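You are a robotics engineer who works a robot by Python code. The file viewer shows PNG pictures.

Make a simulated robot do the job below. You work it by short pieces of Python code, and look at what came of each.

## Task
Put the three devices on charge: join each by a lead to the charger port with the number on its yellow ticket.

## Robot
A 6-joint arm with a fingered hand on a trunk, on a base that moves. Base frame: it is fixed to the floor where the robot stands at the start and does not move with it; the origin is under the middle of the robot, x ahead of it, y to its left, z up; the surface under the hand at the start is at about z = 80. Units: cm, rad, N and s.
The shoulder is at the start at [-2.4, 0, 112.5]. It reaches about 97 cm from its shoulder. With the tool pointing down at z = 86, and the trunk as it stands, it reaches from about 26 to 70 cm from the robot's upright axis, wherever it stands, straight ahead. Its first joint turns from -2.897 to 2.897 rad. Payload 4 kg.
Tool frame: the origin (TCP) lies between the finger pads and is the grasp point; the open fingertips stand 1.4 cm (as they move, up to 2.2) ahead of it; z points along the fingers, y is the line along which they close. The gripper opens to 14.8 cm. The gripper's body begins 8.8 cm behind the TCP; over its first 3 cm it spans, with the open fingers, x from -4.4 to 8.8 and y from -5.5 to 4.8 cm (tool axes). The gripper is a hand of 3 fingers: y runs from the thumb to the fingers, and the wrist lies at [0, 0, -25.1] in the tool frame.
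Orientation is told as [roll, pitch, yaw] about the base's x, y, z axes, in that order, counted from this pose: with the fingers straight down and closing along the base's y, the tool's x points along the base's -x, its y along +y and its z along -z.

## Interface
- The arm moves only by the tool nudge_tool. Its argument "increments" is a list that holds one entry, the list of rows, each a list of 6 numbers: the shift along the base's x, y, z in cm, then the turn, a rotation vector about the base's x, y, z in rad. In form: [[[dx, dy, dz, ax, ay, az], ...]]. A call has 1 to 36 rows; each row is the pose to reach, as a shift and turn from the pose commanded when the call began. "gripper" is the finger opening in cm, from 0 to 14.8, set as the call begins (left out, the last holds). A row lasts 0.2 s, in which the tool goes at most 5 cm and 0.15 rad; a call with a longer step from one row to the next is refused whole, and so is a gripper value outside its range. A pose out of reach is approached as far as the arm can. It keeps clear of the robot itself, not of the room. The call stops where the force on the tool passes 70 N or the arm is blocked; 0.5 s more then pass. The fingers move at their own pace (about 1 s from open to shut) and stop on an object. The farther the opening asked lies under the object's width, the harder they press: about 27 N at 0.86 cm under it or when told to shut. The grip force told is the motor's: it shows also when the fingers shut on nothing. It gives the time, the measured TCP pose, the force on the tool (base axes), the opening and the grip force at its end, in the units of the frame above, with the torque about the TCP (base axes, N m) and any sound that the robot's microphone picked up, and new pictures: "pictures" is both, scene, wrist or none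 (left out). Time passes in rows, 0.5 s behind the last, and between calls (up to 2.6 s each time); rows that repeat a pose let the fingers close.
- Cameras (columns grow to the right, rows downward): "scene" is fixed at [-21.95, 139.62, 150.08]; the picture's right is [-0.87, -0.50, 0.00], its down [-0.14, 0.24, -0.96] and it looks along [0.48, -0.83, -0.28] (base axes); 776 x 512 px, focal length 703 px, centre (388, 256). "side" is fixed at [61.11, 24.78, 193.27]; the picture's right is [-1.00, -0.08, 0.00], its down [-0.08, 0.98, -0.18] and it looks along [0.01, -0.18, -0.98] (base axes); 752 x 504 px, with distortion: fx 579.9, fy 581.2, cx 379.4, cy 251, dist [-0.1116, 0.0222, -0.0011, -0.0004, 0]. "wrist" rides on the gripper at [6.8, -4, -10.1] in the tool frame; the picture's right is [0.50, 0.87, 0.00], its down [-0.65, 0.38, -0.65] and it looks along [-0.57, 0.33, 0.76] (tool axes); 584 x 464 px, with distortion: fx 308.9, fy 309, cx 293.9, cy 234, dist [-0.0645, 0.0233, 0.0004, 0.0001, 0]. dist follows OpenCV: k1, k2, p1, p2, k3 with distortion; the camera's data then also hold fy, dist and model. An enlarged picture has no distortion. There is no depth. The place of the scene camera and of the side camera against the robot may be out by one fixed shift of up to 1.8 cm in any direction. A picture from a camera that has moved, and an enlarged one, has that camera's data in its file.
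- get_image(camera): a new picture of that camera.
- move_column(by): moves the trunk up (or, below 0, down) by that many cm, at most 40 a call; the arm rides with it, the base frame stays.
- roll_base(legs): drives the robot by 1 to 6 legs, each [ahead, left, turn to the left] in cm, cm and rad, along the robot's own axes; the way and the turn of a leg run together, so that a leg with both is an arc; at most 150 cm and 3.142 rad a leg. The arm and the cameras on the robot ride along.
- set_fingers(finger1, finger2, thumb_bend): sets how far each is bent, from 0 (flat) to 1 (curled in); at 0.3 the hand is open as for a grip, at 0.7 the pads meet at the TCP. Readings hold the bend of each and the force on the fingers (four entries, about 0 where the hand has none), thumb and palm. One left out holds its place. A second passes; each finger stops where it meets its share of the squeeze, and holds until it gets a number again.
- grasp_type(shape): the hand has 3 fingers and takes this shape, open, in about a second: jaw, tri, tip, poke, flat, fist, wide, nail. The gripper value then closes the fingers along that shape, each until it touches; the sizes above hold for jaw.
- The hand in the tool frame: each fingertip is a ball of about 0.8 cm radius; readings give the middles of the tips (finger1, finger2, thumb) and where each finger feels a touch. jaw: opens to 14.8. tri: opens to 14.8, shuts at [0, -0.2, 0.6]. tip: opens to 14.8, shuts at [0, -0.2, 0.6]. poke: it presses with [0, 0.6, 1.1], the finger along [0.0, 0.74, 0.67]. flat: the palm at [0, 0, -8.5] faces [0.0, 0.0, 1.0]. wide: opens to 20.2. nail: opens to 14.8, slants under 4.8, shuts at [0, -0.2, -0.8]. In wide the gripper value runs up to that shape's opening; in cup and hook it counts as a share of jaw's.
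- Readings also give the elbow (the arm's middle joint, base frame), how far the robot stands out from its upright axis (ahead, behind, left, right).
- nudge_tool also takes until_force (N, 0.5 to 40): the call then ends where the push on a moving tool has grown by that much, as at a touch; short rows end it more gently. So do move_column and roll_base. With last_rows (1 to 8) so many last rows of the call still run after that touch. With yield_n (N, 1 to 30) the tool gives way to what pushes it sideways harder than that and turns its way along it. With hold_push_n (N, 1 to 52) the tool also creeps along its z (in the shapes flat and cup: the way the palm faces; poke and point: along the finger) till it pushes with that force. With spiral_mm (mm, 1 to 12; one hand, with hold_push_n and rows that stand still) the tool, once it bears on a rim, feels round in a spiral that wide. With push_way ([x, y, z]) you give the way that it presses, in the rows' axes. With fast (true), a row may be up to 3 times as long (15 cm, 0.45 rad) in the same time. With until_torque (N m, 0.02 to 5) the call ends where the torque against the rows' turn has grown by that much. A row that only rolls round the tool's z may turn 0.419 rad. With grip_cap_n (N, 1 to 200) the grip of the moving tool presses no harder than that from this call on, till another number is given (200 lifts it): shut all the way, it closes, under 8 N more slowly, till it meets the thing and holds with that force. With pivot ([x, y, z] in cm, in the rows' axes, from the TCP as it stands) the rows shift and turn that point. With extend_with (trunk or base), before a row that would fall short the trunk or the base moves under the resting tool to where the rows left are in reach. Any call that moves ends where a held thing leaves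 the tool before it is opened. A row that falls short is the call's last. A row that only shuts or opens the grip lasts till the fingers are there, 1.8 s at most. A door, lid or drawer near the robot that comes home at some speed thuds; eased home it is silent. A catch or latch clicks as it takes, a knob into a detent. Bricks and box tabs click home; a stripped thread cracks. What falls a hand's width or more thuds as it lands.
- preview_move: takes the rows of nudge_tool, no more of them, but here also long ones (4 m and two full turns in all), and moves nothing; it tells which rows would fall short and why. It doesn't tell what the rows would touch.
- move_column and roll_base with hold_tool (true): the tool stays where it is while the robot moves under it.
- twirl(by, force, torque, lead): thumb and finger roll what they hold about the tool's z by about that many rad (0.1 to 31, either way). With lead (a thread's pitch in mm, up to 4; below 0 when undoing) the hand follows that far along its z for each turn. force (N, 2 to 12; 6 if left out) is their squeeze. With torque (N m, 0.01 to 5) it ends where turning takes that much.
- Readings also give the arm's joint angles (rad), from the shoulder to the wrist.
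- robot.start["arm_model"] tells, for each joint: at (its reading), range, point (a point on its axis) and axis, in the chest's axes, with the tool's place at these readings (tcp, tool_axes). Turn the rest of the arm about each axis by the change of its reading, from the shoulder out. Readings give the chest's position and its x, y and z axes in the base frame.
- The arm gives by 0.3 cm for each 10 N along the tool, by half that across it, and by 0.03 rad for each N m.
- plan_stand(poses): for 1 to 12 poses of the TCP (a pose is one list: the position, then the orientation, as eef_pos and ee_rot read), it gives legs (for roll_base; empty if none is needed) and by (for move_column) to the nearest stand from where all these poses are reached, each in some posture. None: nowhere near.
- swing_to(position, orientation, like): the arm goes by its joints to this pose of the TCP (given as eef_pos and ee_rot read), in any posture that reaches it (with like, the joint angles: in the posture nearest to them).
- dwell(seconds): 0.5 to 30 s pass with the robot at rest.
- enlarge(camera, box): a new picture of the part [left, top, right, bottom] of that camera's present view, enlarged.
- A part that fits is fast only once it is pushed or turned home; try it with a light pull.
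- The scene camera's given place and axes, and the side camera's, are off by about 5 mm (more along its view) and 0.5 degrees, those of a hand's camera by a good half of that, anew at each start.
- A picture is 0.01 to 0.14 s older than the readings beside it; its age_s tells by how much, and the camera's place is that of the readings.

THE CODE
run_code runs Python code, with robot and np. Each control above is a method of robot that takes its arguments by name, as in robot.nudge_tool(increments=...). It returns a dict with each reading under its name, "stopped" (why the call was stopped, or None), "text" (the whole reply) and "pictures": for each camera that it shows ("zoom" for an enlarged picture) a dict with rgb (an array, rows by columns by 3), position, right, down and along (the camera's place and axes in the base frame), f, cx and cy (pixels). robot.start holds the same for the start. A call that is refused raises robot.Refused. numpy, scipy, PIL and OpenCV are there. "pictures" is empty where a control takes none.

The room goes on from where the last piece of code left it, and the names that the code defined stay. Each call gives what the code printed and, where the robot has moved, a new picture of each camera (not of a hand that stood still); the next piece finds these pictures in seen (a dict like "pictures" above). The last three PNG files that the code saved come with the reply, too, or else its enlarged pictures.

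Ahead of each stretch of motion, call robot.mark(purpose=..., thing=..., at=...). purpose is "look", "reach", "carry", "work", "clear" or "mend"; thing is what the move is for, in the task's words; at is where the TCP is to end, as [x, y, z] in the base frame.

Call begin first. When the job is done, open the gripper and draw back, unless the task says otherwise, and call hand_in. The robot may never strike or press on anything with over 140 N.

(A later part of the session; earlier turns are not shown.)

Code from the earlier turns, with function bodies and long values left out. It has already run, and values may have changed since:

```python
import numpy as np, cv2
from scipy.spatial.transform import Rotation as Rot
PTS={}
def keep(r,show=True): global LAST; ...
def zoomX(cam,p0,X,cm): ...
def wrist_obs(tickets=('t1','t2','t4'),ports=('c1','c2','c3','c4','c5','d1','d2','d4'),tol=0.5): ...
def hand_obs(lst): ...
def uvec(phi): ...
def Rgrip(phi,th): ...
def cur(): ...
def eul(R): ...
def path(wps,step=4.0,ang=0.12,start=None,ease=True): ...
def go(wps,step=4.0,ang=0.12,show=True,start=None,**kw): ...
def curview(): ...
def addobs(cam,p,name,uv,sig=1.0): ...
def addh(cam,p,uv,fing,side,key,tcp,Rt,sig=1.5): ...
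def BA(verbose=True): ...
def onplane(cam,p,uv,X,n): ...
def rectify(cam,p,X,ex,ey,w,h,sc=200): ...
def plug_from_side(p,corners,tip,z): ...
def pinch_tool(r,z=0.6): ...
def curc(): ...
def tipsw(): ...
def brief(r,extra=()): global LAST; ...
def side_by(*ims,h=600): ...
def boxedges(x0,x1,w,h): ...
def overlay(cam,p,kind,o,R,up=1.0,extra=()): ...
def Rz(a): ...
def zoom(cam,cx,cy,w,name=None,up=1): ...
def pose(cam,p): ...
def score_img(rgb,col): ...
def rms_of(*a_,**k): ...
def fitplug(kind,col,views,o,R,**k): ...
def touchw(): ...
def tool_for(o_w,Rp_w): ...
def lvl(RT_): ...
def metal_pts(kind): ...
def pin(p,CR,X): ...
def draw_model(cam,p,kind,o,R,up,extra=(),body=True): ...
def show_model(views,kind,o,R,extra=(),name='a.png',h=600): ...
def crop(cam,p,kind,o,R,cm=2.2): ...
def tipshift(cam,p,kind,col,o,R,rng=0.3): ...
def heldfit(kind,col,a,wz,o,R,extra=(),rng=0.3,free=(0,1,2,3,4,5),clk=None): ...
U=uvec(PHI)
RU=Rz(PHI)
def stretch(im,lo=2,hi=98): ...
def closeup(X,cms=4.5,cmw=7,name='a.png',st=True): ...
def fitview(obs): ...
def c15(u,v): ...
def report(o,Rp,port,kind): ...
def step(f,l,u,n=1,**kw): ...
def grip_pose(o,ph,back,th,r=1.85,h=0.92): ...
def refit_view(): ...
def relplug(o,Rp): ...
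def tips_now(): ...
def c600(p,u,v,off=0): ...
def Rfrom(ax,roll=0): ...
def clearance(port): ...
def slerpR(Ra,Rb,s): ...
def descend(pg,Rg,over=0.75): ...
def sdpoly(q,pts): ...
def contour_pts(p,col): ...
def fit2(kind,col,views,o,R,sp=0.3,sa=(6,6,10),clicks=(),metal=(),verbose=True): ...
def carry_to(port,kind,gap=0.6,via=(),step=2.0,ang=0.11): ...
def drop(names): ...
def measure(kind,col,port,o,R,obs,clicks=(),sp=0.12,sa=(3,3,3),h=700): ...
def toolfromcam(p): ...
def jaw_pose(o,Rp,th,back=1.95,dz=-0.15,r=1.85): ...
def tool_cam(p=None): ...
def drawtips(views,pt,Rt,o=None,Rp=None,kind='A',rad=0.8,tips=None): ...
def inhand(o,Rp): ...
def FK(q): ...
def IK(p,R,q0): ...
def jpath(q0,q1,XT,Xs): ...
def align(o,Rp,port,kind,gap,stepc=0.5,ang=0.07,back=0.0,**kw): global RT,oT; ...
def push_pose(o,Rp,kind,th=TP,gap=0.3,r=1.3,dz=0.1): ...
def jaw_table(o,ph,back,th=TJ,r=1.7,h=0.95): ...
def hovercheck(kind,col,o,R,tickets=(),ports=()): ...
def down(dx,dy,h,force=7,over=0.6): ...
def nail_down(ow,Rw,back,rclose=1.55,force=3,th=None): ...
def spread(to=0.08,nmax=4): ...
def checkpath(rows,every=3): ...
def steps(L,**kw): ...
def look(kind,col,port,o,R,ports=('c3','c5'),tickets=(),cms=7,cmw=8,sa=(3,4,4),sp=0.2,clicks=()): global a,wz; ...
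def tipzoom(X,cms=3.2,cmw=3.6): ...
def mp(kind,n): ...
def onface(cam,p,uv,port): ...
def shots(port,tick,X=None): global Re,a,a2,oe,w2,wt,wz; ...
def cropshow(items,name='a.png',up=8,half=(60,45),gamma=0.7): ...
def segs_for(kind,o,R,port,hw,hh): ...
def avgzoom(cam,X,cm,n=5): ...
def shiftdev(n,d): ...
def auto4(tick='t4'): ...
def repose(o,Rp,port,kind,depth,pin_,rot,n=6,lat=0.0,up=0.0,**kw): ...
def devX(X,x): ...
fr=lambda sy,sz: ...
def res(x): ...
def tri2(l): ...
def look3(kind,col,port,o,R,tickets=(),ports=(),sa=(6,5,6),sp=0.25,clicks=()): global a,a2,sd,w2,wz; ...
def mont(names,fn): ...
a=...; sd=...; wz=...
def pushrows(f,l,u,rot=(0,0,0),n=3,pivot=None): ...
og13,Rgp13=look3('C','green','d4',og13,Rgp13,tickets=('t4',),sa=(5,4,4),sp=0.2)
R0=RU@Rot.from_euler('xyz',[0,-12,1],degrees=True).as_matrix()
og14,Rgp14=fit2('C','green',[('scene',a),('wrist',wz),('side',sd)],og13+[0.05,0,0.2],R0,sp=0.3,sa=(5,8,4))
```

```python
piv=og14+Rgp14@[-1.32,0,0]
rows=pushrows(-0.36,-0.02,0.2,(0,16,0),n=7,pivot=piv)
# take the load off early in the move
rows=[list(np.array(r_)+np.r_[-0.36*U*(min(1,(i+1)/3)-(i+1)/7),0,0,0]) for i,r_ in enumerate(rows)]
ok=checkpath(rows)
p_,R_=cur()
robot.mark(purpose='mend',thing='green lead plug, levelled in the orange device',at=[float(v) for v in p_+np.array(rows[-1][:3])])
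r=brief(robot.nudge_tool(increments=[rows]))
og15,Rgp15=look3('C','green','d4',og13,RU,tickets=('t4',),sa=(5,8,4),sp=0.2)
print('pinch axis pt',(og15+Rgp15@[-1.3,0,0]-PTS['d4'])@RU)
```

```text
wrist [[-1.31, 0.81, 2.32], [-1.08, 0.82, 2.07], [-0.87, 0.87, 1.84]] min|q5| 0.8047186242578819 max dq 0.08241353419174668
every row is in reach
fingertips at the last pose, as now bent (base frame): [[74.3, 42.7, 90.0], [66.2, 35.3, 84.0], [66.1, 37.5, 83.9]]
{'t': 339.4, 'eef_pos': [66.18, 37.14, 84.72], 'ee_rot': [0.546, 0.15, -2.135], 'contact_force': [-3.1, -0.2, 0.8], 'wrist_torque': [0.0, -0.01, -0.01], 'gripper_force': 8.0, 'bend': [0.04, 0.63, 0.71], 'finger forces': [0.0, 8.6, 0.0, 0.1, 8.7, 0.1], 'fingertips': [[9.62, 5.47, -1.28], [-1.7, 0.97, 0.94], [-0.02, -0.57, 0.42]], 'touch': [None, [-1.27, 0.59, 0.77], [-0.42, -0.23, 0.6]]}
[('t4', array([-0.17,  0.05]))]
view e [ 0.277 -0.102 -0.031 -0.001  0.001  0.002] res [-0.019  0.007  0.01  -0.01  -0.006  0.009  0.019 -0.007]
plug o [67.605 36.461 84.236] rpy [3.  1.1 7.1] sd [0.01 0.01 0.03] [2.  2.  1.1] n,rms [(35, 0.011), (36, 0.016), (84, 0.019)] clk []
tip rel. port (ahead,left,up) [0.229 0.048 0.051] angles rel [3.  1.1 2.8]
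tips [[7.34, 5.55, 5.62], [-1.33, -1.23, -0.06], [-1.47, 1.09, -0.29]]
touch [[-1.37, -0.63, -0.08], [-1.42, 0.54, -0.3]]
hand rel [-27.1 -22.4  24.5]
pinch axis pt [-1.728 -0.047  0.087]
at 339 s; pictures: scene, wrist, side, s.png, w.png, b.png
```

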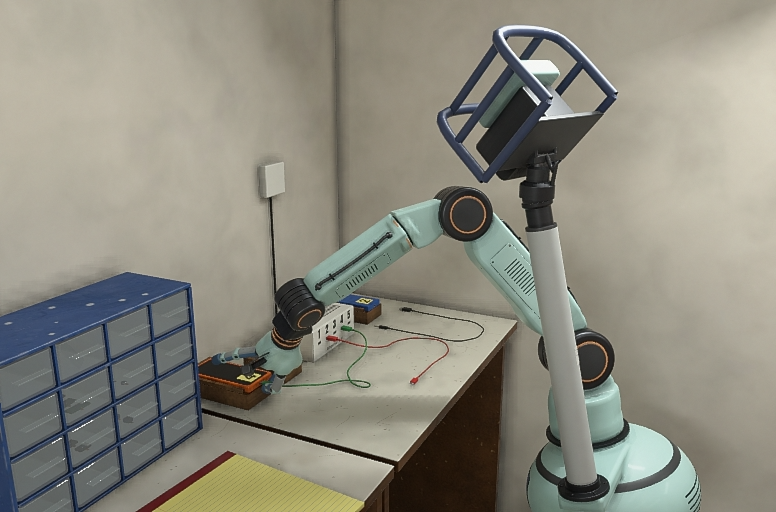

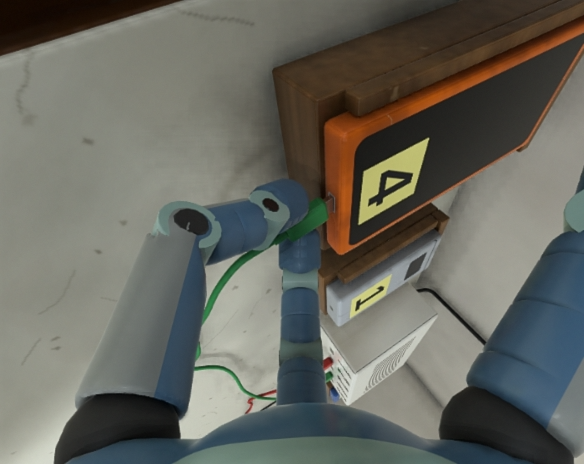

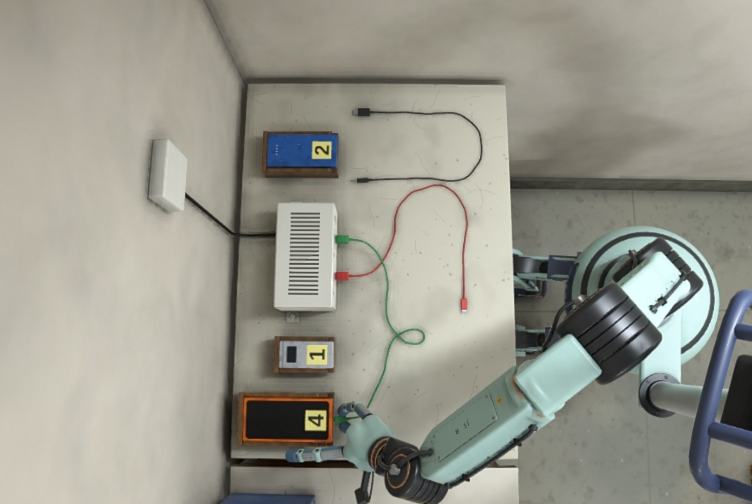

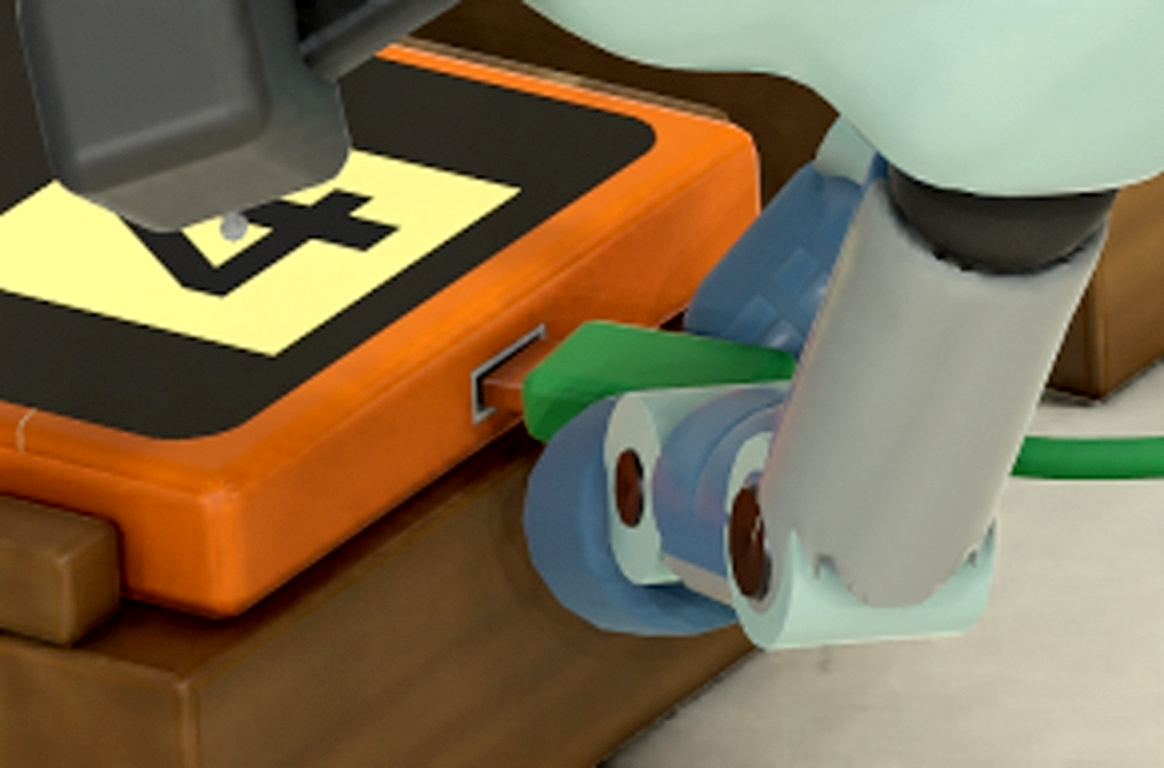

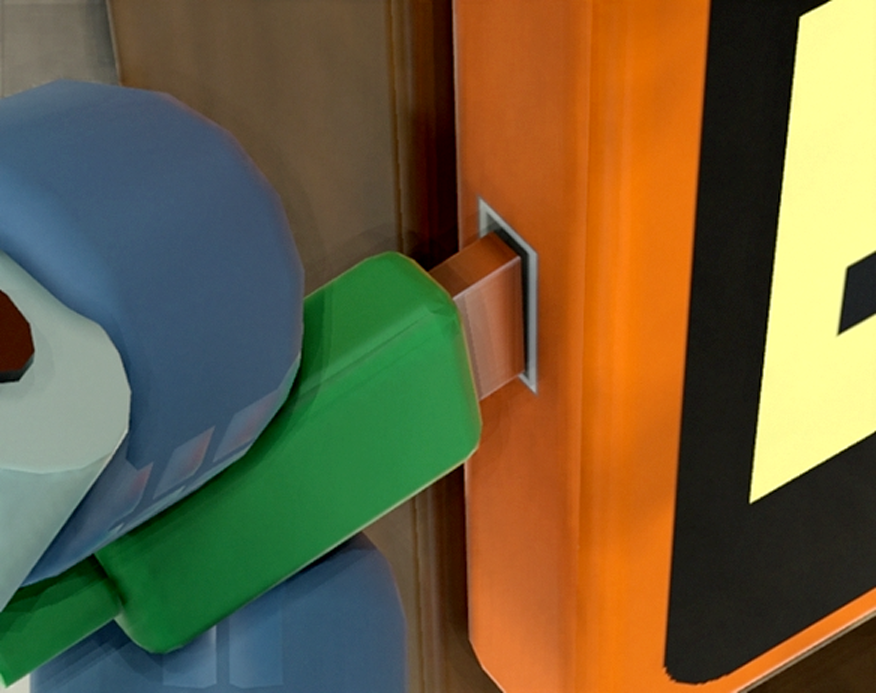

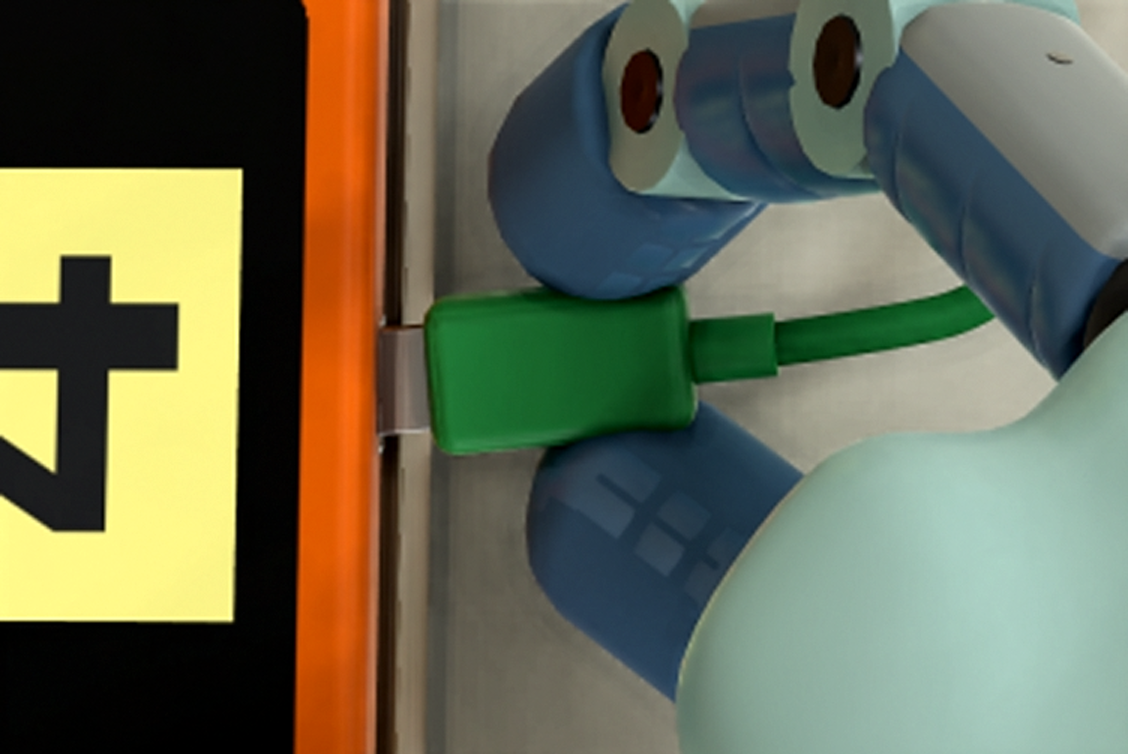

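```python
p_,R_=cur()
robot.mark(purpose='work',thing='green lead plug into the orange device',at=[float(v) for v in p_+0.5*U])
r=steps([(0.1,0.02,0.02),(0.2,0.03,0.04),(0.3,0.04,0.06)])
og16,Rgp16=look3('C','green','d4',og15+0.1*U,Rgp15,tickets=('t4',),sa=(4,6,4),sp=0.25)
print('pinch axis pt',(og16+Rgp16@[-1.3,0,0]-PTS['d4'])@RU)
```

```text
{'t': 340.2, 'eef_pos': [66.33, 37.41, 84.76], 'ee_rot': [0.544, 0.149, -2.136], 'contact_force': [-6.9, -1.3, 0.2], 'wrist_torque': [-0.03, 0.04, -0.05], 'gripper_force': 9.0, 'bend': [0.04, 0.63, 0.71], 'finger forces': [0.0, 8.9, 0.1, 0.1, 8.5, 0.1], 'fingertips': [[9.62, 5.47, -1.28], [-1.76, 0.82, 0.87], [-0.02, -0.55, 0.47]], 'touch': [None, [-1.39, 0.55, 0.77], [-0.32, -0.36, 0.55]]}
[('t4', array([-0.15,  0.13]))]
view e [ 0.265 -0.017 -0.074 -0.     0.001  0.002] res [-0.014  0.004  0.006 -0.014 -0.002  0.011  0.014 -0.005]
plug o [67.605 36.52  84.255] rpy [3.9 0.7 6.2] sd [0.02 0.02 0.02] [2.  1.4 1.4] n,rms [(40, 0.015), (31, 0.019), (79, 0.023)] clk []
tip rel. port (ahead,left,up) [0.235 0.096 0.074] angles rel [3.9 0.7 1.9]
tips [[7.44, 5.82, 5.48], [-1.34, -1.11, -0.06], [-1.31, 1.13, -0.31]]
touch [[-1.33, -0.64, -0.09], [-1.34, 0.76, -0.3]]
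hand rel [-27.7 -21.6  25.5]
pinch axis pt [-1.724  0.032  0.099]
at 340 s; pictures: scene, wrist, side, s.png, w.png, b.png
```

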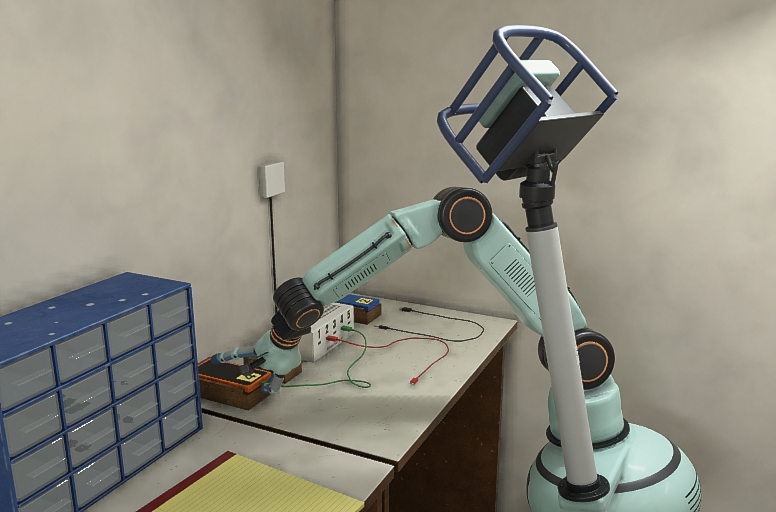

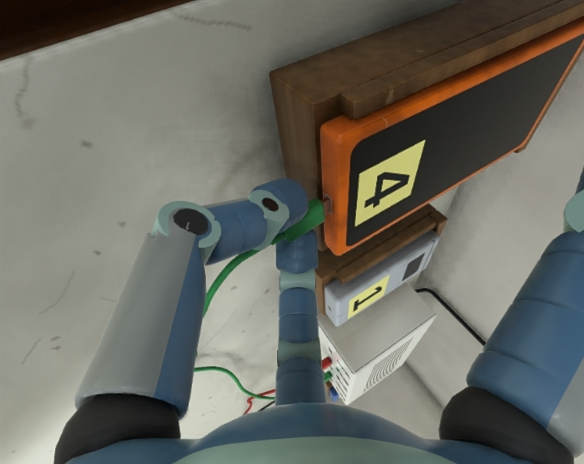

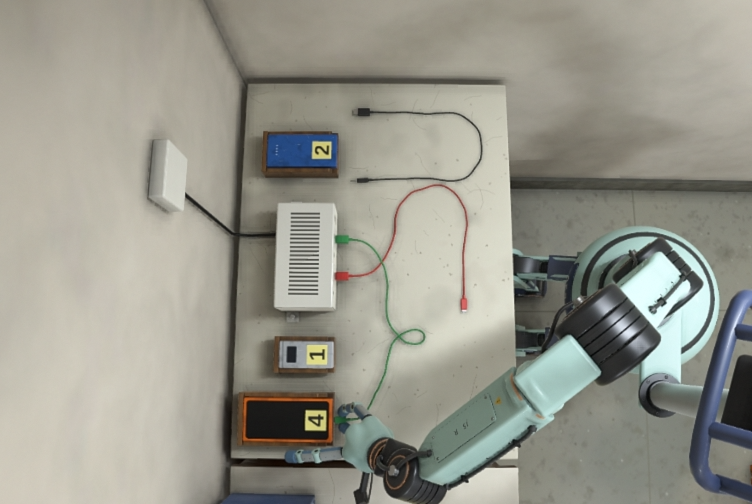

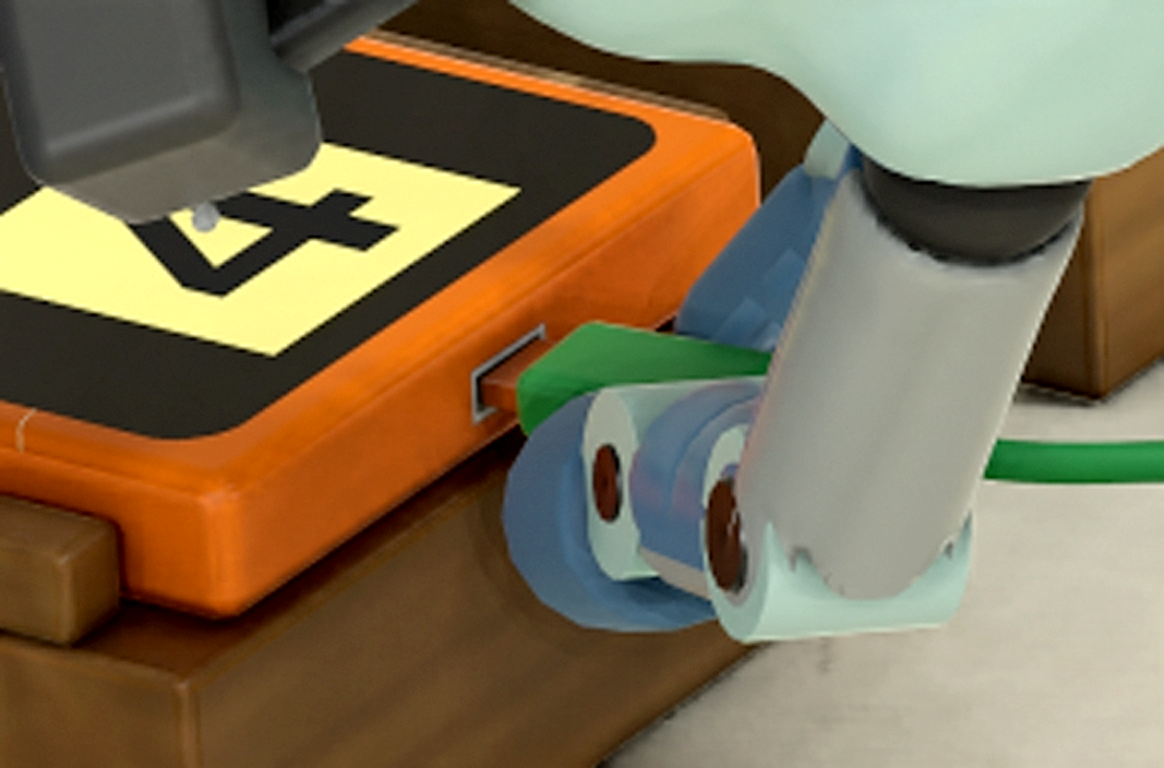

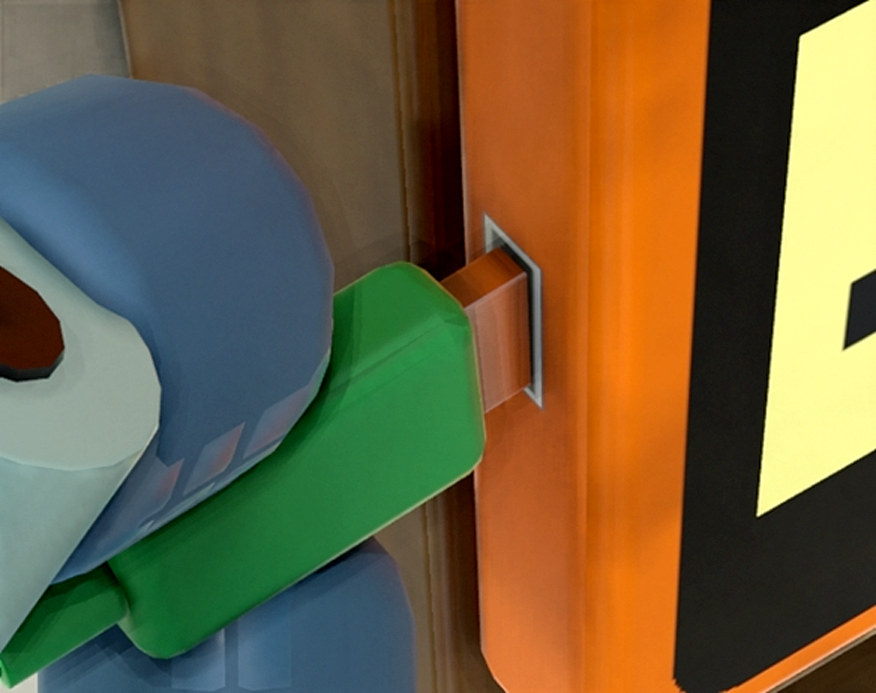

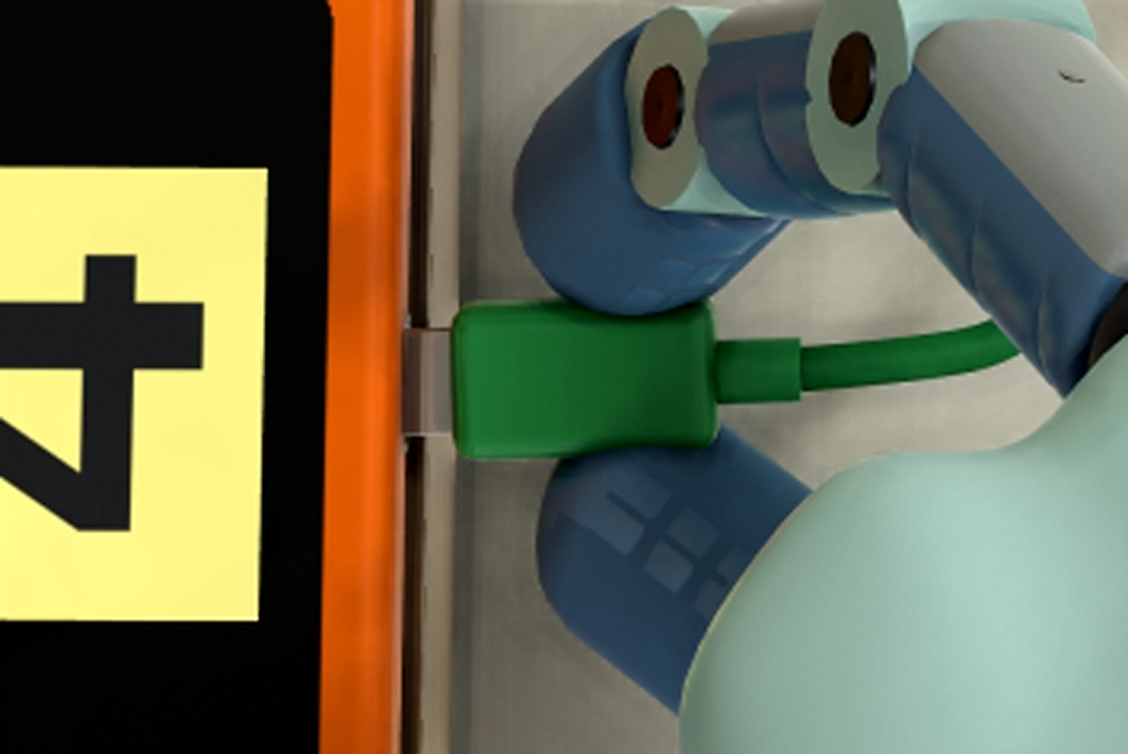

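```python
r=steps([(0.1,-0.02,0.02),(0.2,-0.04,0.03),(0.3,-0.06,0.04)])
og17,Rgp17=look3('C','green','d4',og16+0.05*U,Rgp16,tickets=('t4',),sa=(4,6,4),sp=0.25)
print('pinch axis pt',(og17+Rgp17@[-1.3,0,0]-PTS['d4'])@RU)
```

```text
{'t': 341.2, 'eef_pos': [66.36, 37.37, 84.86], 'ee_rot': [0.544, 0.149, -2.136], 'contact_force': [-9.6, -1.0, -0.2], 'wrist_torque': [0.01, 0.08, -0.08], 'gripper_force': 8.2, 'bend': [0.04, 0.63, 0.7], 'finger forces': [0.0, 8.3, 0.0, 0.0, 8.7, 0.0], 'fingertips': [[9.62, 5.47, -1.28], [-1.98, 0.62, 0.86], [0.01, -0.75, 0.46]], 'touch': [None, [-1.48, 0.26, 0.8], [-0.37, -0.31, 0.49]]}
[('t4', array([-0.01,  0.09]))]
view e [ 0.104 -0.013 -0.099 -0.001  0.001  0.002] res [-0.013  0.     0.009 -0.011 -0.007  0.011  0.013 -0.002]
plug o [67.658 36.531 84.251] rpy [4.1 0.6 4.9] sd [0.02 0.01 0.02] [2.1 1.6 1.2] n,rms [(37, 0.014), (26, 0.018), (78, 0.023)] clk []
tip rel. port (ahead,left,up) [0.289 0.089 0.072] angles rel [4.1 0.6 0.6]
tips [[7.53, 5.97, 5.52], [-1.38, -1.24, -0.08], [-1.25, 1.19, -0.32]]
touch [[-1.33, -0.63, -0.18], [-1.19, 0.64, -0.14]]
hand rel [-27.9 -21.3  26.8]
pinch axis pt [-1.671  0.068  0.092]
at 341 s; pictures: scene, wrist, side, s.png, w.png, b.png
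```

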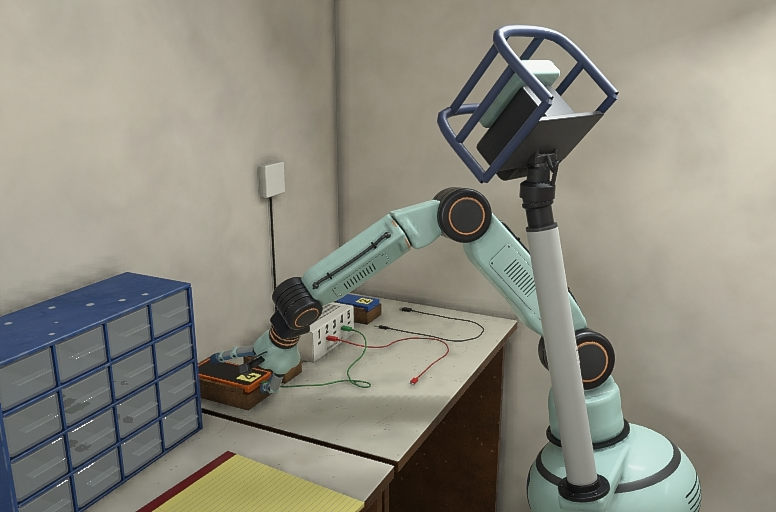

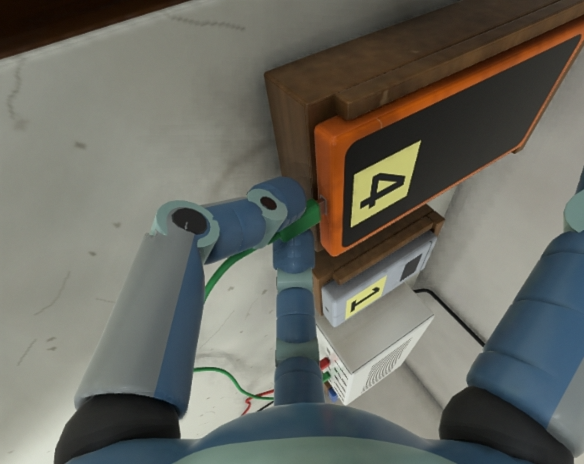

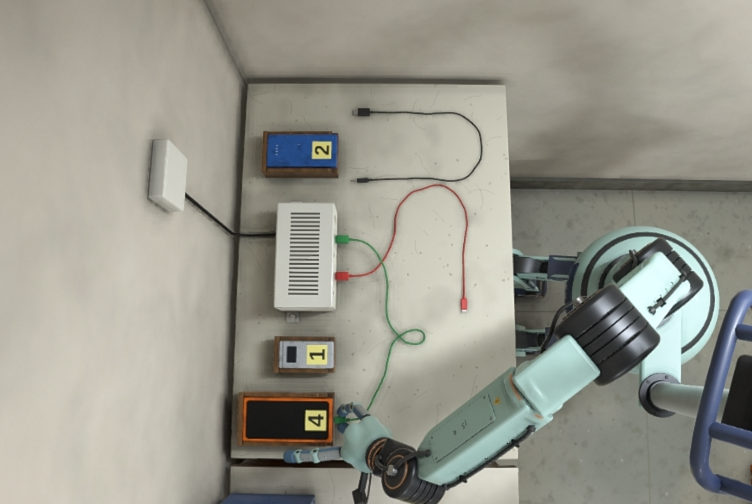

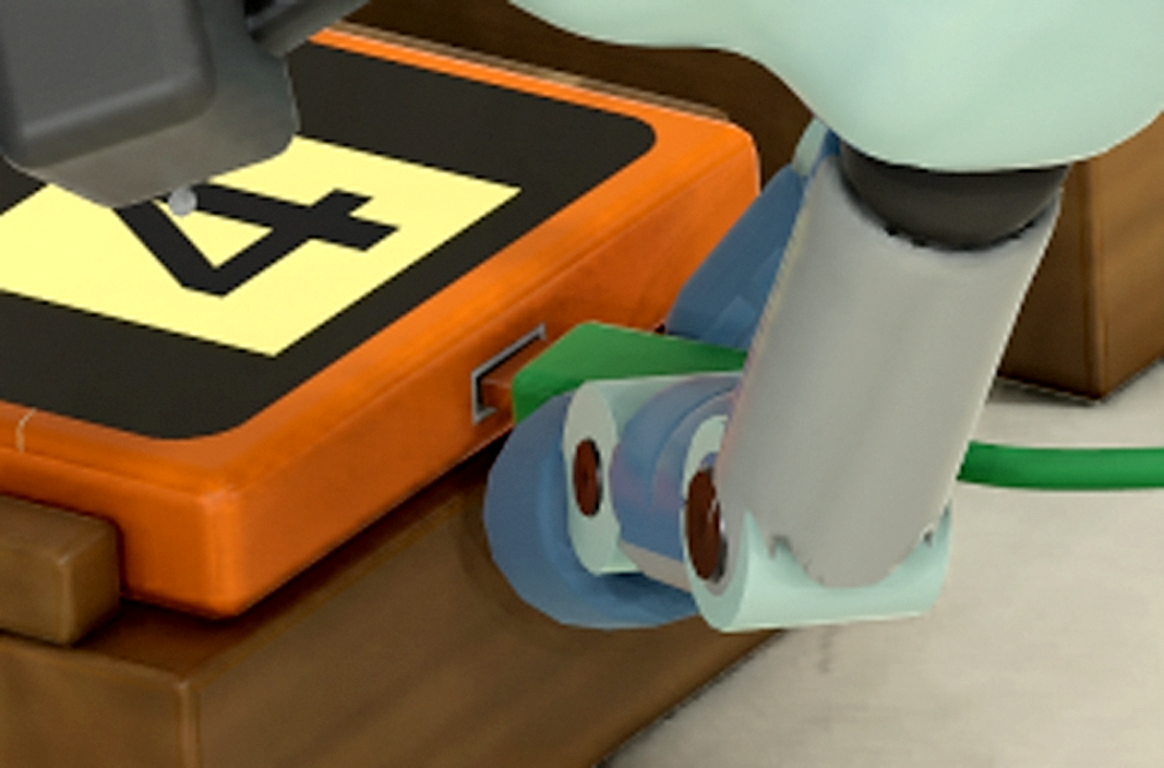

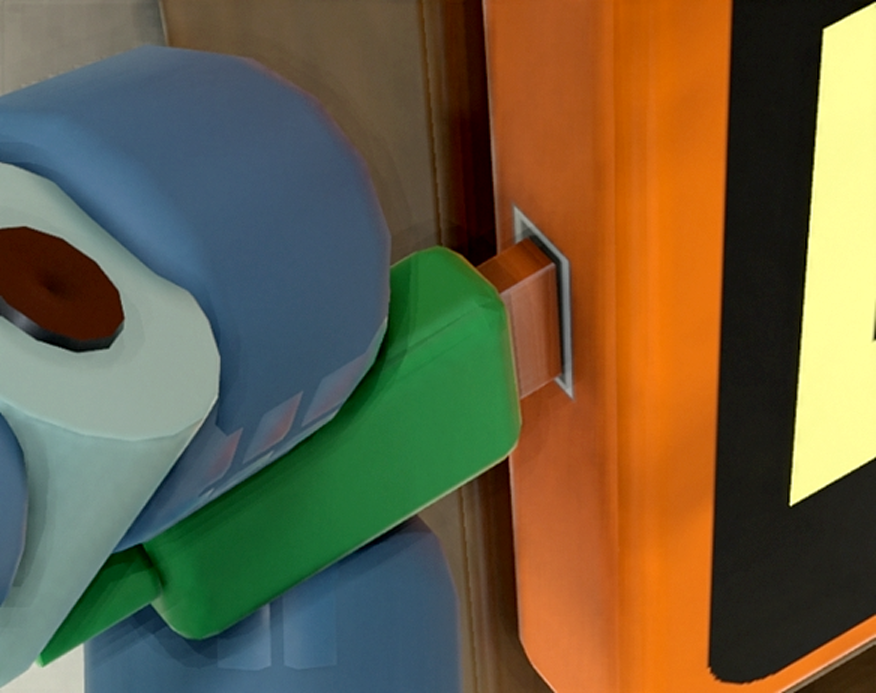

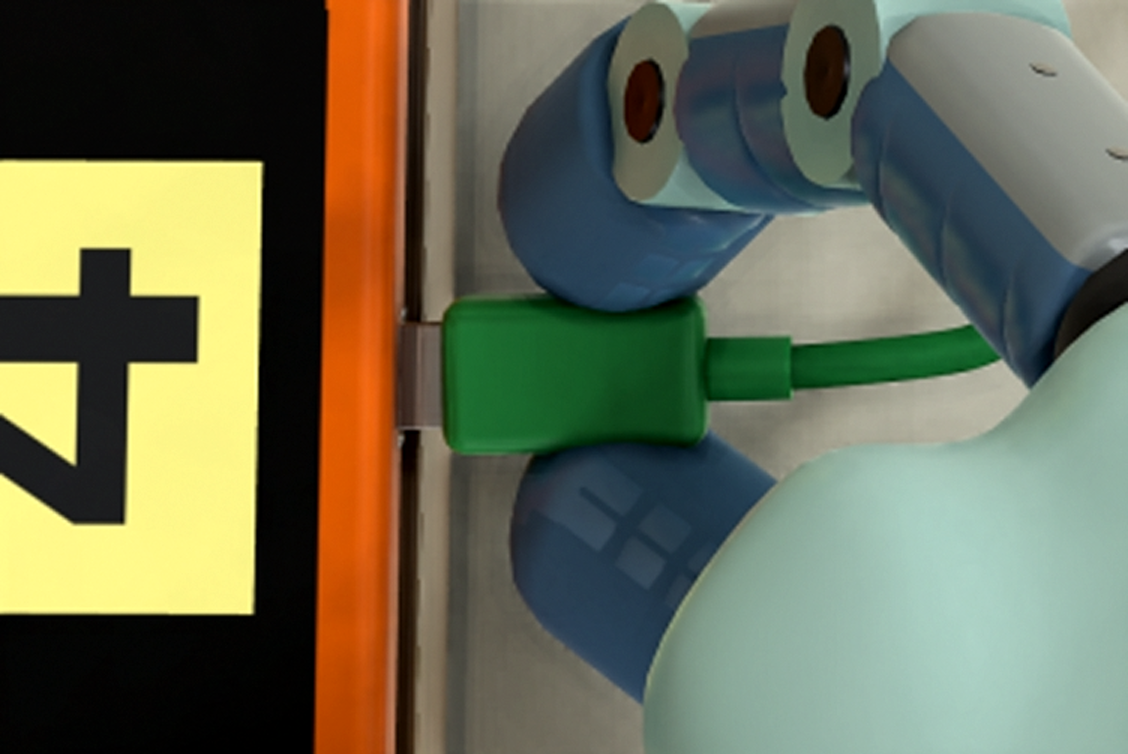

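```python
r=steps([(0.1,-0.02,0.01),(0.2,-0.04,0.02),(0.3,-0.05,0.02),(0.42,-0.06,0.02)])
print(r['text'][-400:])
og18,Rgp18=look3('C','green','d4',og17+0.15*U,Rgp17,tickets=('t4',),sa=(4,6,4),sp=0.25)
```

```text
{'t': 342.3, 'eef_pos': [66.93, 37.21, 84.7], 'ee_rot': [0.544, 0.149, -2.136], 'contact_force': [-9.4, -1.3, -0.6], 'wrist_torque': [-0.02, 0.07, -0.07], 'gripper_force': 8.1, 'bend': [0.04, 0.63, 0.7], 'finger forces': [0.1, 7.6, 0.0, 0.1, 8.0, 0.1], 'fingertips': [[9.62, 5.47, -1.28], [-1.8, 0.63, 0.92], [0.01, -0.75, 0.46]], 'touch': [None, [-1.36, 0.31, 0.78], [-0.41, -0.43, 0.61]]}
]]
joint angles: [-0.724, 0.422, 0.0, 1.538, -0.852, 0.878, 1.813]
elbow: [32.2, 19.42, 121.03]
joints allow a turn about the tool's z of: [1.047, -4.712]
trunk travel left (down, up): [-7.6, 24.1]
robot x, y, heading: [13.65, 6.56, -0.003]
stands out: [62.6, 31.7, 43.0, 26.0]
chest position: [7.91, 7.12, 92.96]
chest axes: [[0.9743, -0.003, -0.2253], [0.0031, 1.0, 0.0], [0.2253, -0.0007, 0.9743]]
[('t4', array([0.04, 0.05]))]
view e [ 0.058 -0.055 -0.109 -0.     0.001  0.002] res [-0.012  0.001  0.004 -0.013 -0.005  0.011  0.012  0.   ]
plug o [67.714 36.533 84.144] rpy [ 4.2 -3.3  6.2] sd [0.01 0.01 0.04] [3.4 2.5 0.7] n,rms [(23, 0.019), (9, 0.023), (55, 0.016)] clk []
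tip rel. port (ahead,left,up) [0.343 0.102 0.01 ] angles rel [ 4.2 -3.3  1.9]
tips [[8.39, 5.67, 4.91], [-0.93, -1.17, -0.09], [-0.9, 1.14, -0.32]]
touch [[-0.93, -0.61, -0.12], [-0.89, 0.59, -0.3]]
hand rel [-26.2 -17.8  24.7]
at 342 s; pictures: scene, wrist, side, s.png, w.png, b.png
```

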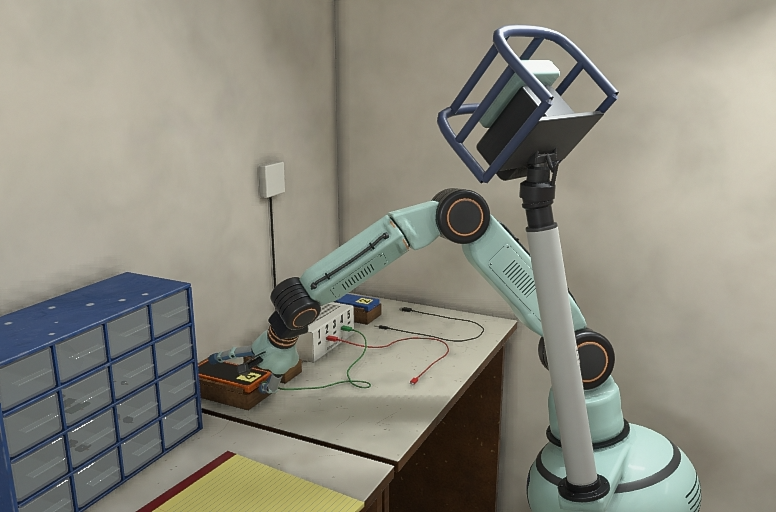

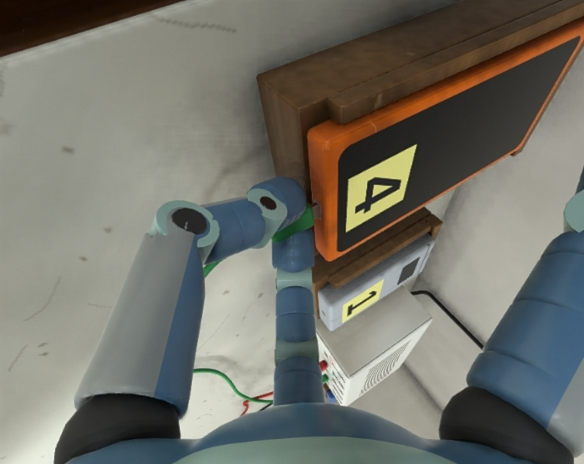

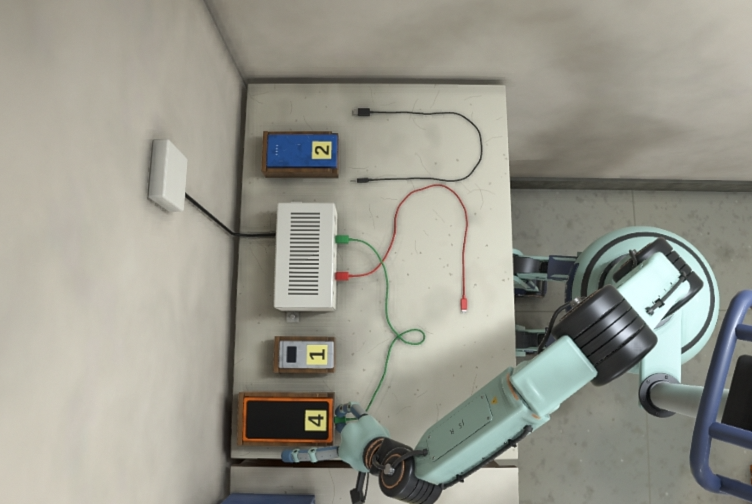

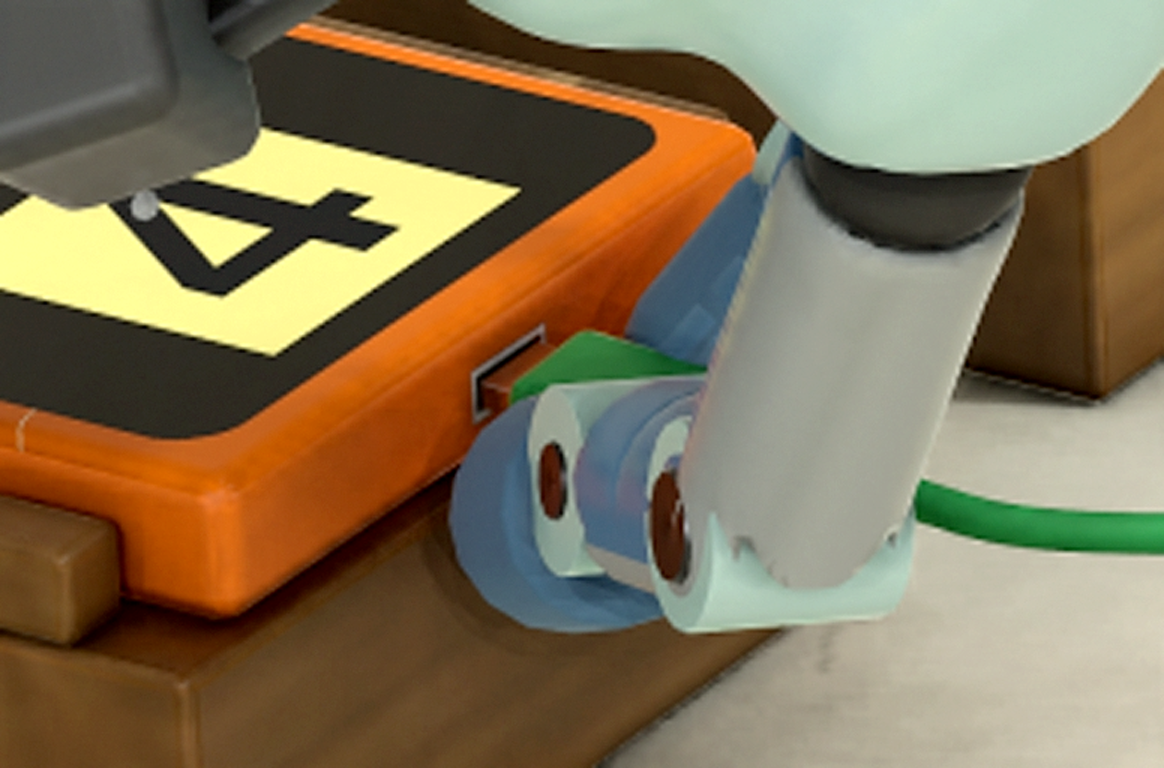

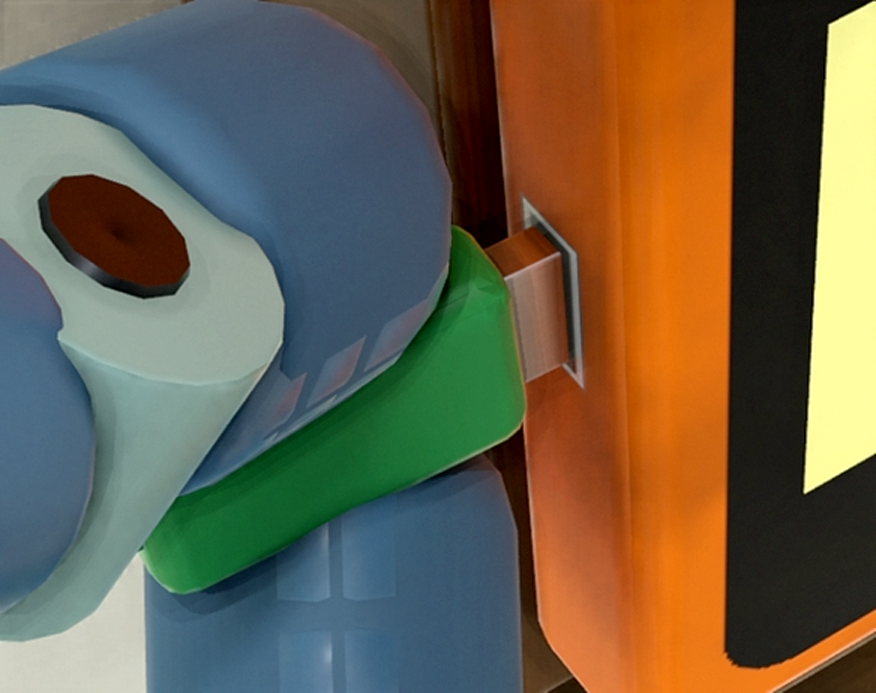

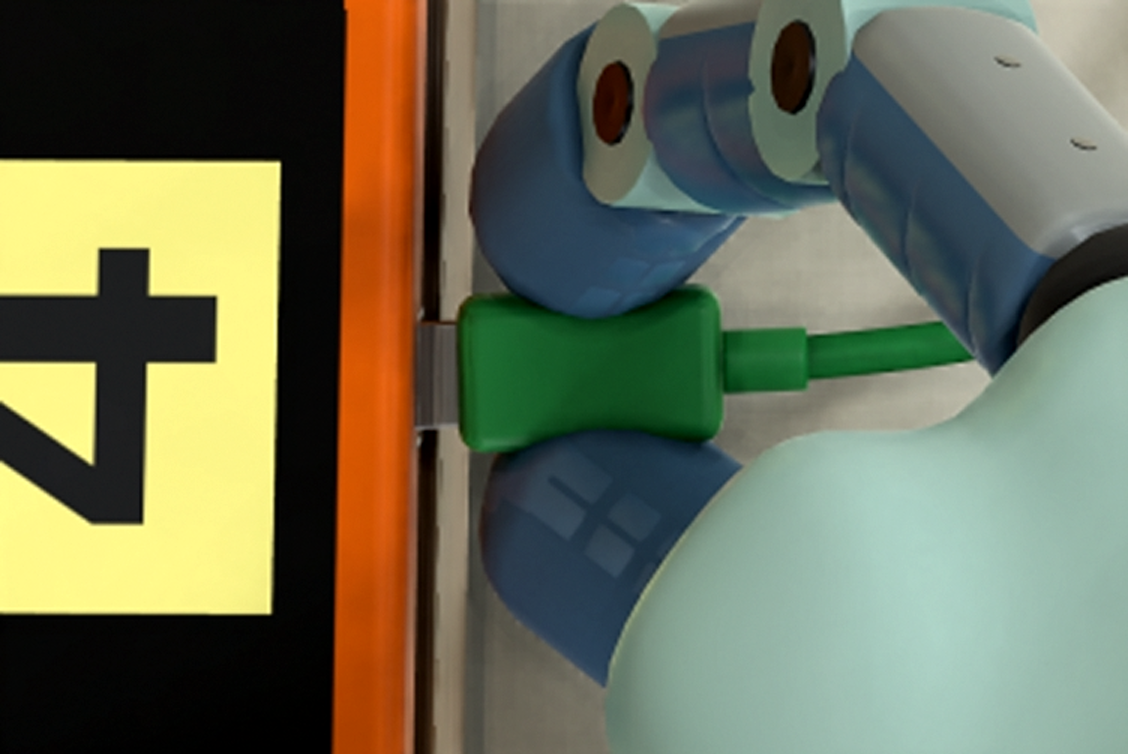

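```python
p_,R_=cur()
robot.mark(purpose='clear',thing='green lead plug at the orange device',at=[float(v) for v in p_-0.5*U])
r=steps([(-0.2,0.03,0),(-0.38,0.06,-0.02),(-0.52,0.09,-0.03)])
r=brief(robot.set_fingers(finger2=0.56,thumb_bend=0.58))
og19,Rgp19=look3('C','green','d4',og18,Rgp18,tickets=('t4',),sa=(4,8,5),sp=0.2)
```

```text
{'t': 343.4, 'eef_pos': [66.64, 37.38, 84.8], 'ee_rot': [0.544, 0.15, -2.136], 'contact_force': [-5.0, -1.2, 0.2], 'wrist_torque': [0.03, 0.02, -0.04], 'gripper_force': 8.7, 'bend': [0.04, 0.63, 0.7], 'finger forces': [0.1, 8.0, 0.0, 0.0, 8.1, 0.1], 'fingertips': [[9.62, 5.47, -1.28], [-1.63, 0.74, 0.86], [0.01, -0.75, 0.46]], 'touch': [None, [-1.34, 0.38, 0.86], [-0.45, -0.4, 0.59]]}
{'t': 344.2, 'eef_pos': [66.88, 37.32, 84.76], 'ee_rot': [0.547, 0.15, -2.134], 'contact_force': [0.6, -0.2, -0.6], 'mean force': [-1.05, -0.22, -0.39], 'wrist_torque': [0.0, -0.01, 0.0], 'gripper_force': 0.0, 'bend': [0.04, 0.56, 0.57], 'finger forces': [0.1, 0.0, 0.1, 0.0, 0.0, 0.0], 'fingertips': [[9.62, 5.47, -1.28], [-2.86, 1.65, 0.72], [0.0, -3.07, 0.47]]}
[('t4', array([-0.23,  0.05]))]
view e [ 0.281 -0.061  0.026 -0.001  0.001  0.002] res [-0.016  0.002  0.008 -0.013 -0.006  0.013  0.02  -0.004]
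plug o [67.716 36.535 84.191] rpy [0.8 0.1 7.2] sd [0.01 0.   0.01] [1.8 0.6 0.4] n,rms [(103, 0.032), (132, 0.023), (188, 0.01)] clk []
tip rel. port (ahead,left,up) [0.346 0.116 0.017] angles rel [0.8 0.1 3. ]
tips [[8.12, 5.31, 5.84], [-1.08, -2.47, 0.42], [-2.28, 2.59, -1.44]]
hand rel [-24.6 -22.5  23.4]
at 344 s; pictures: scene, wrist, side, s.png, w.png, b.png
```

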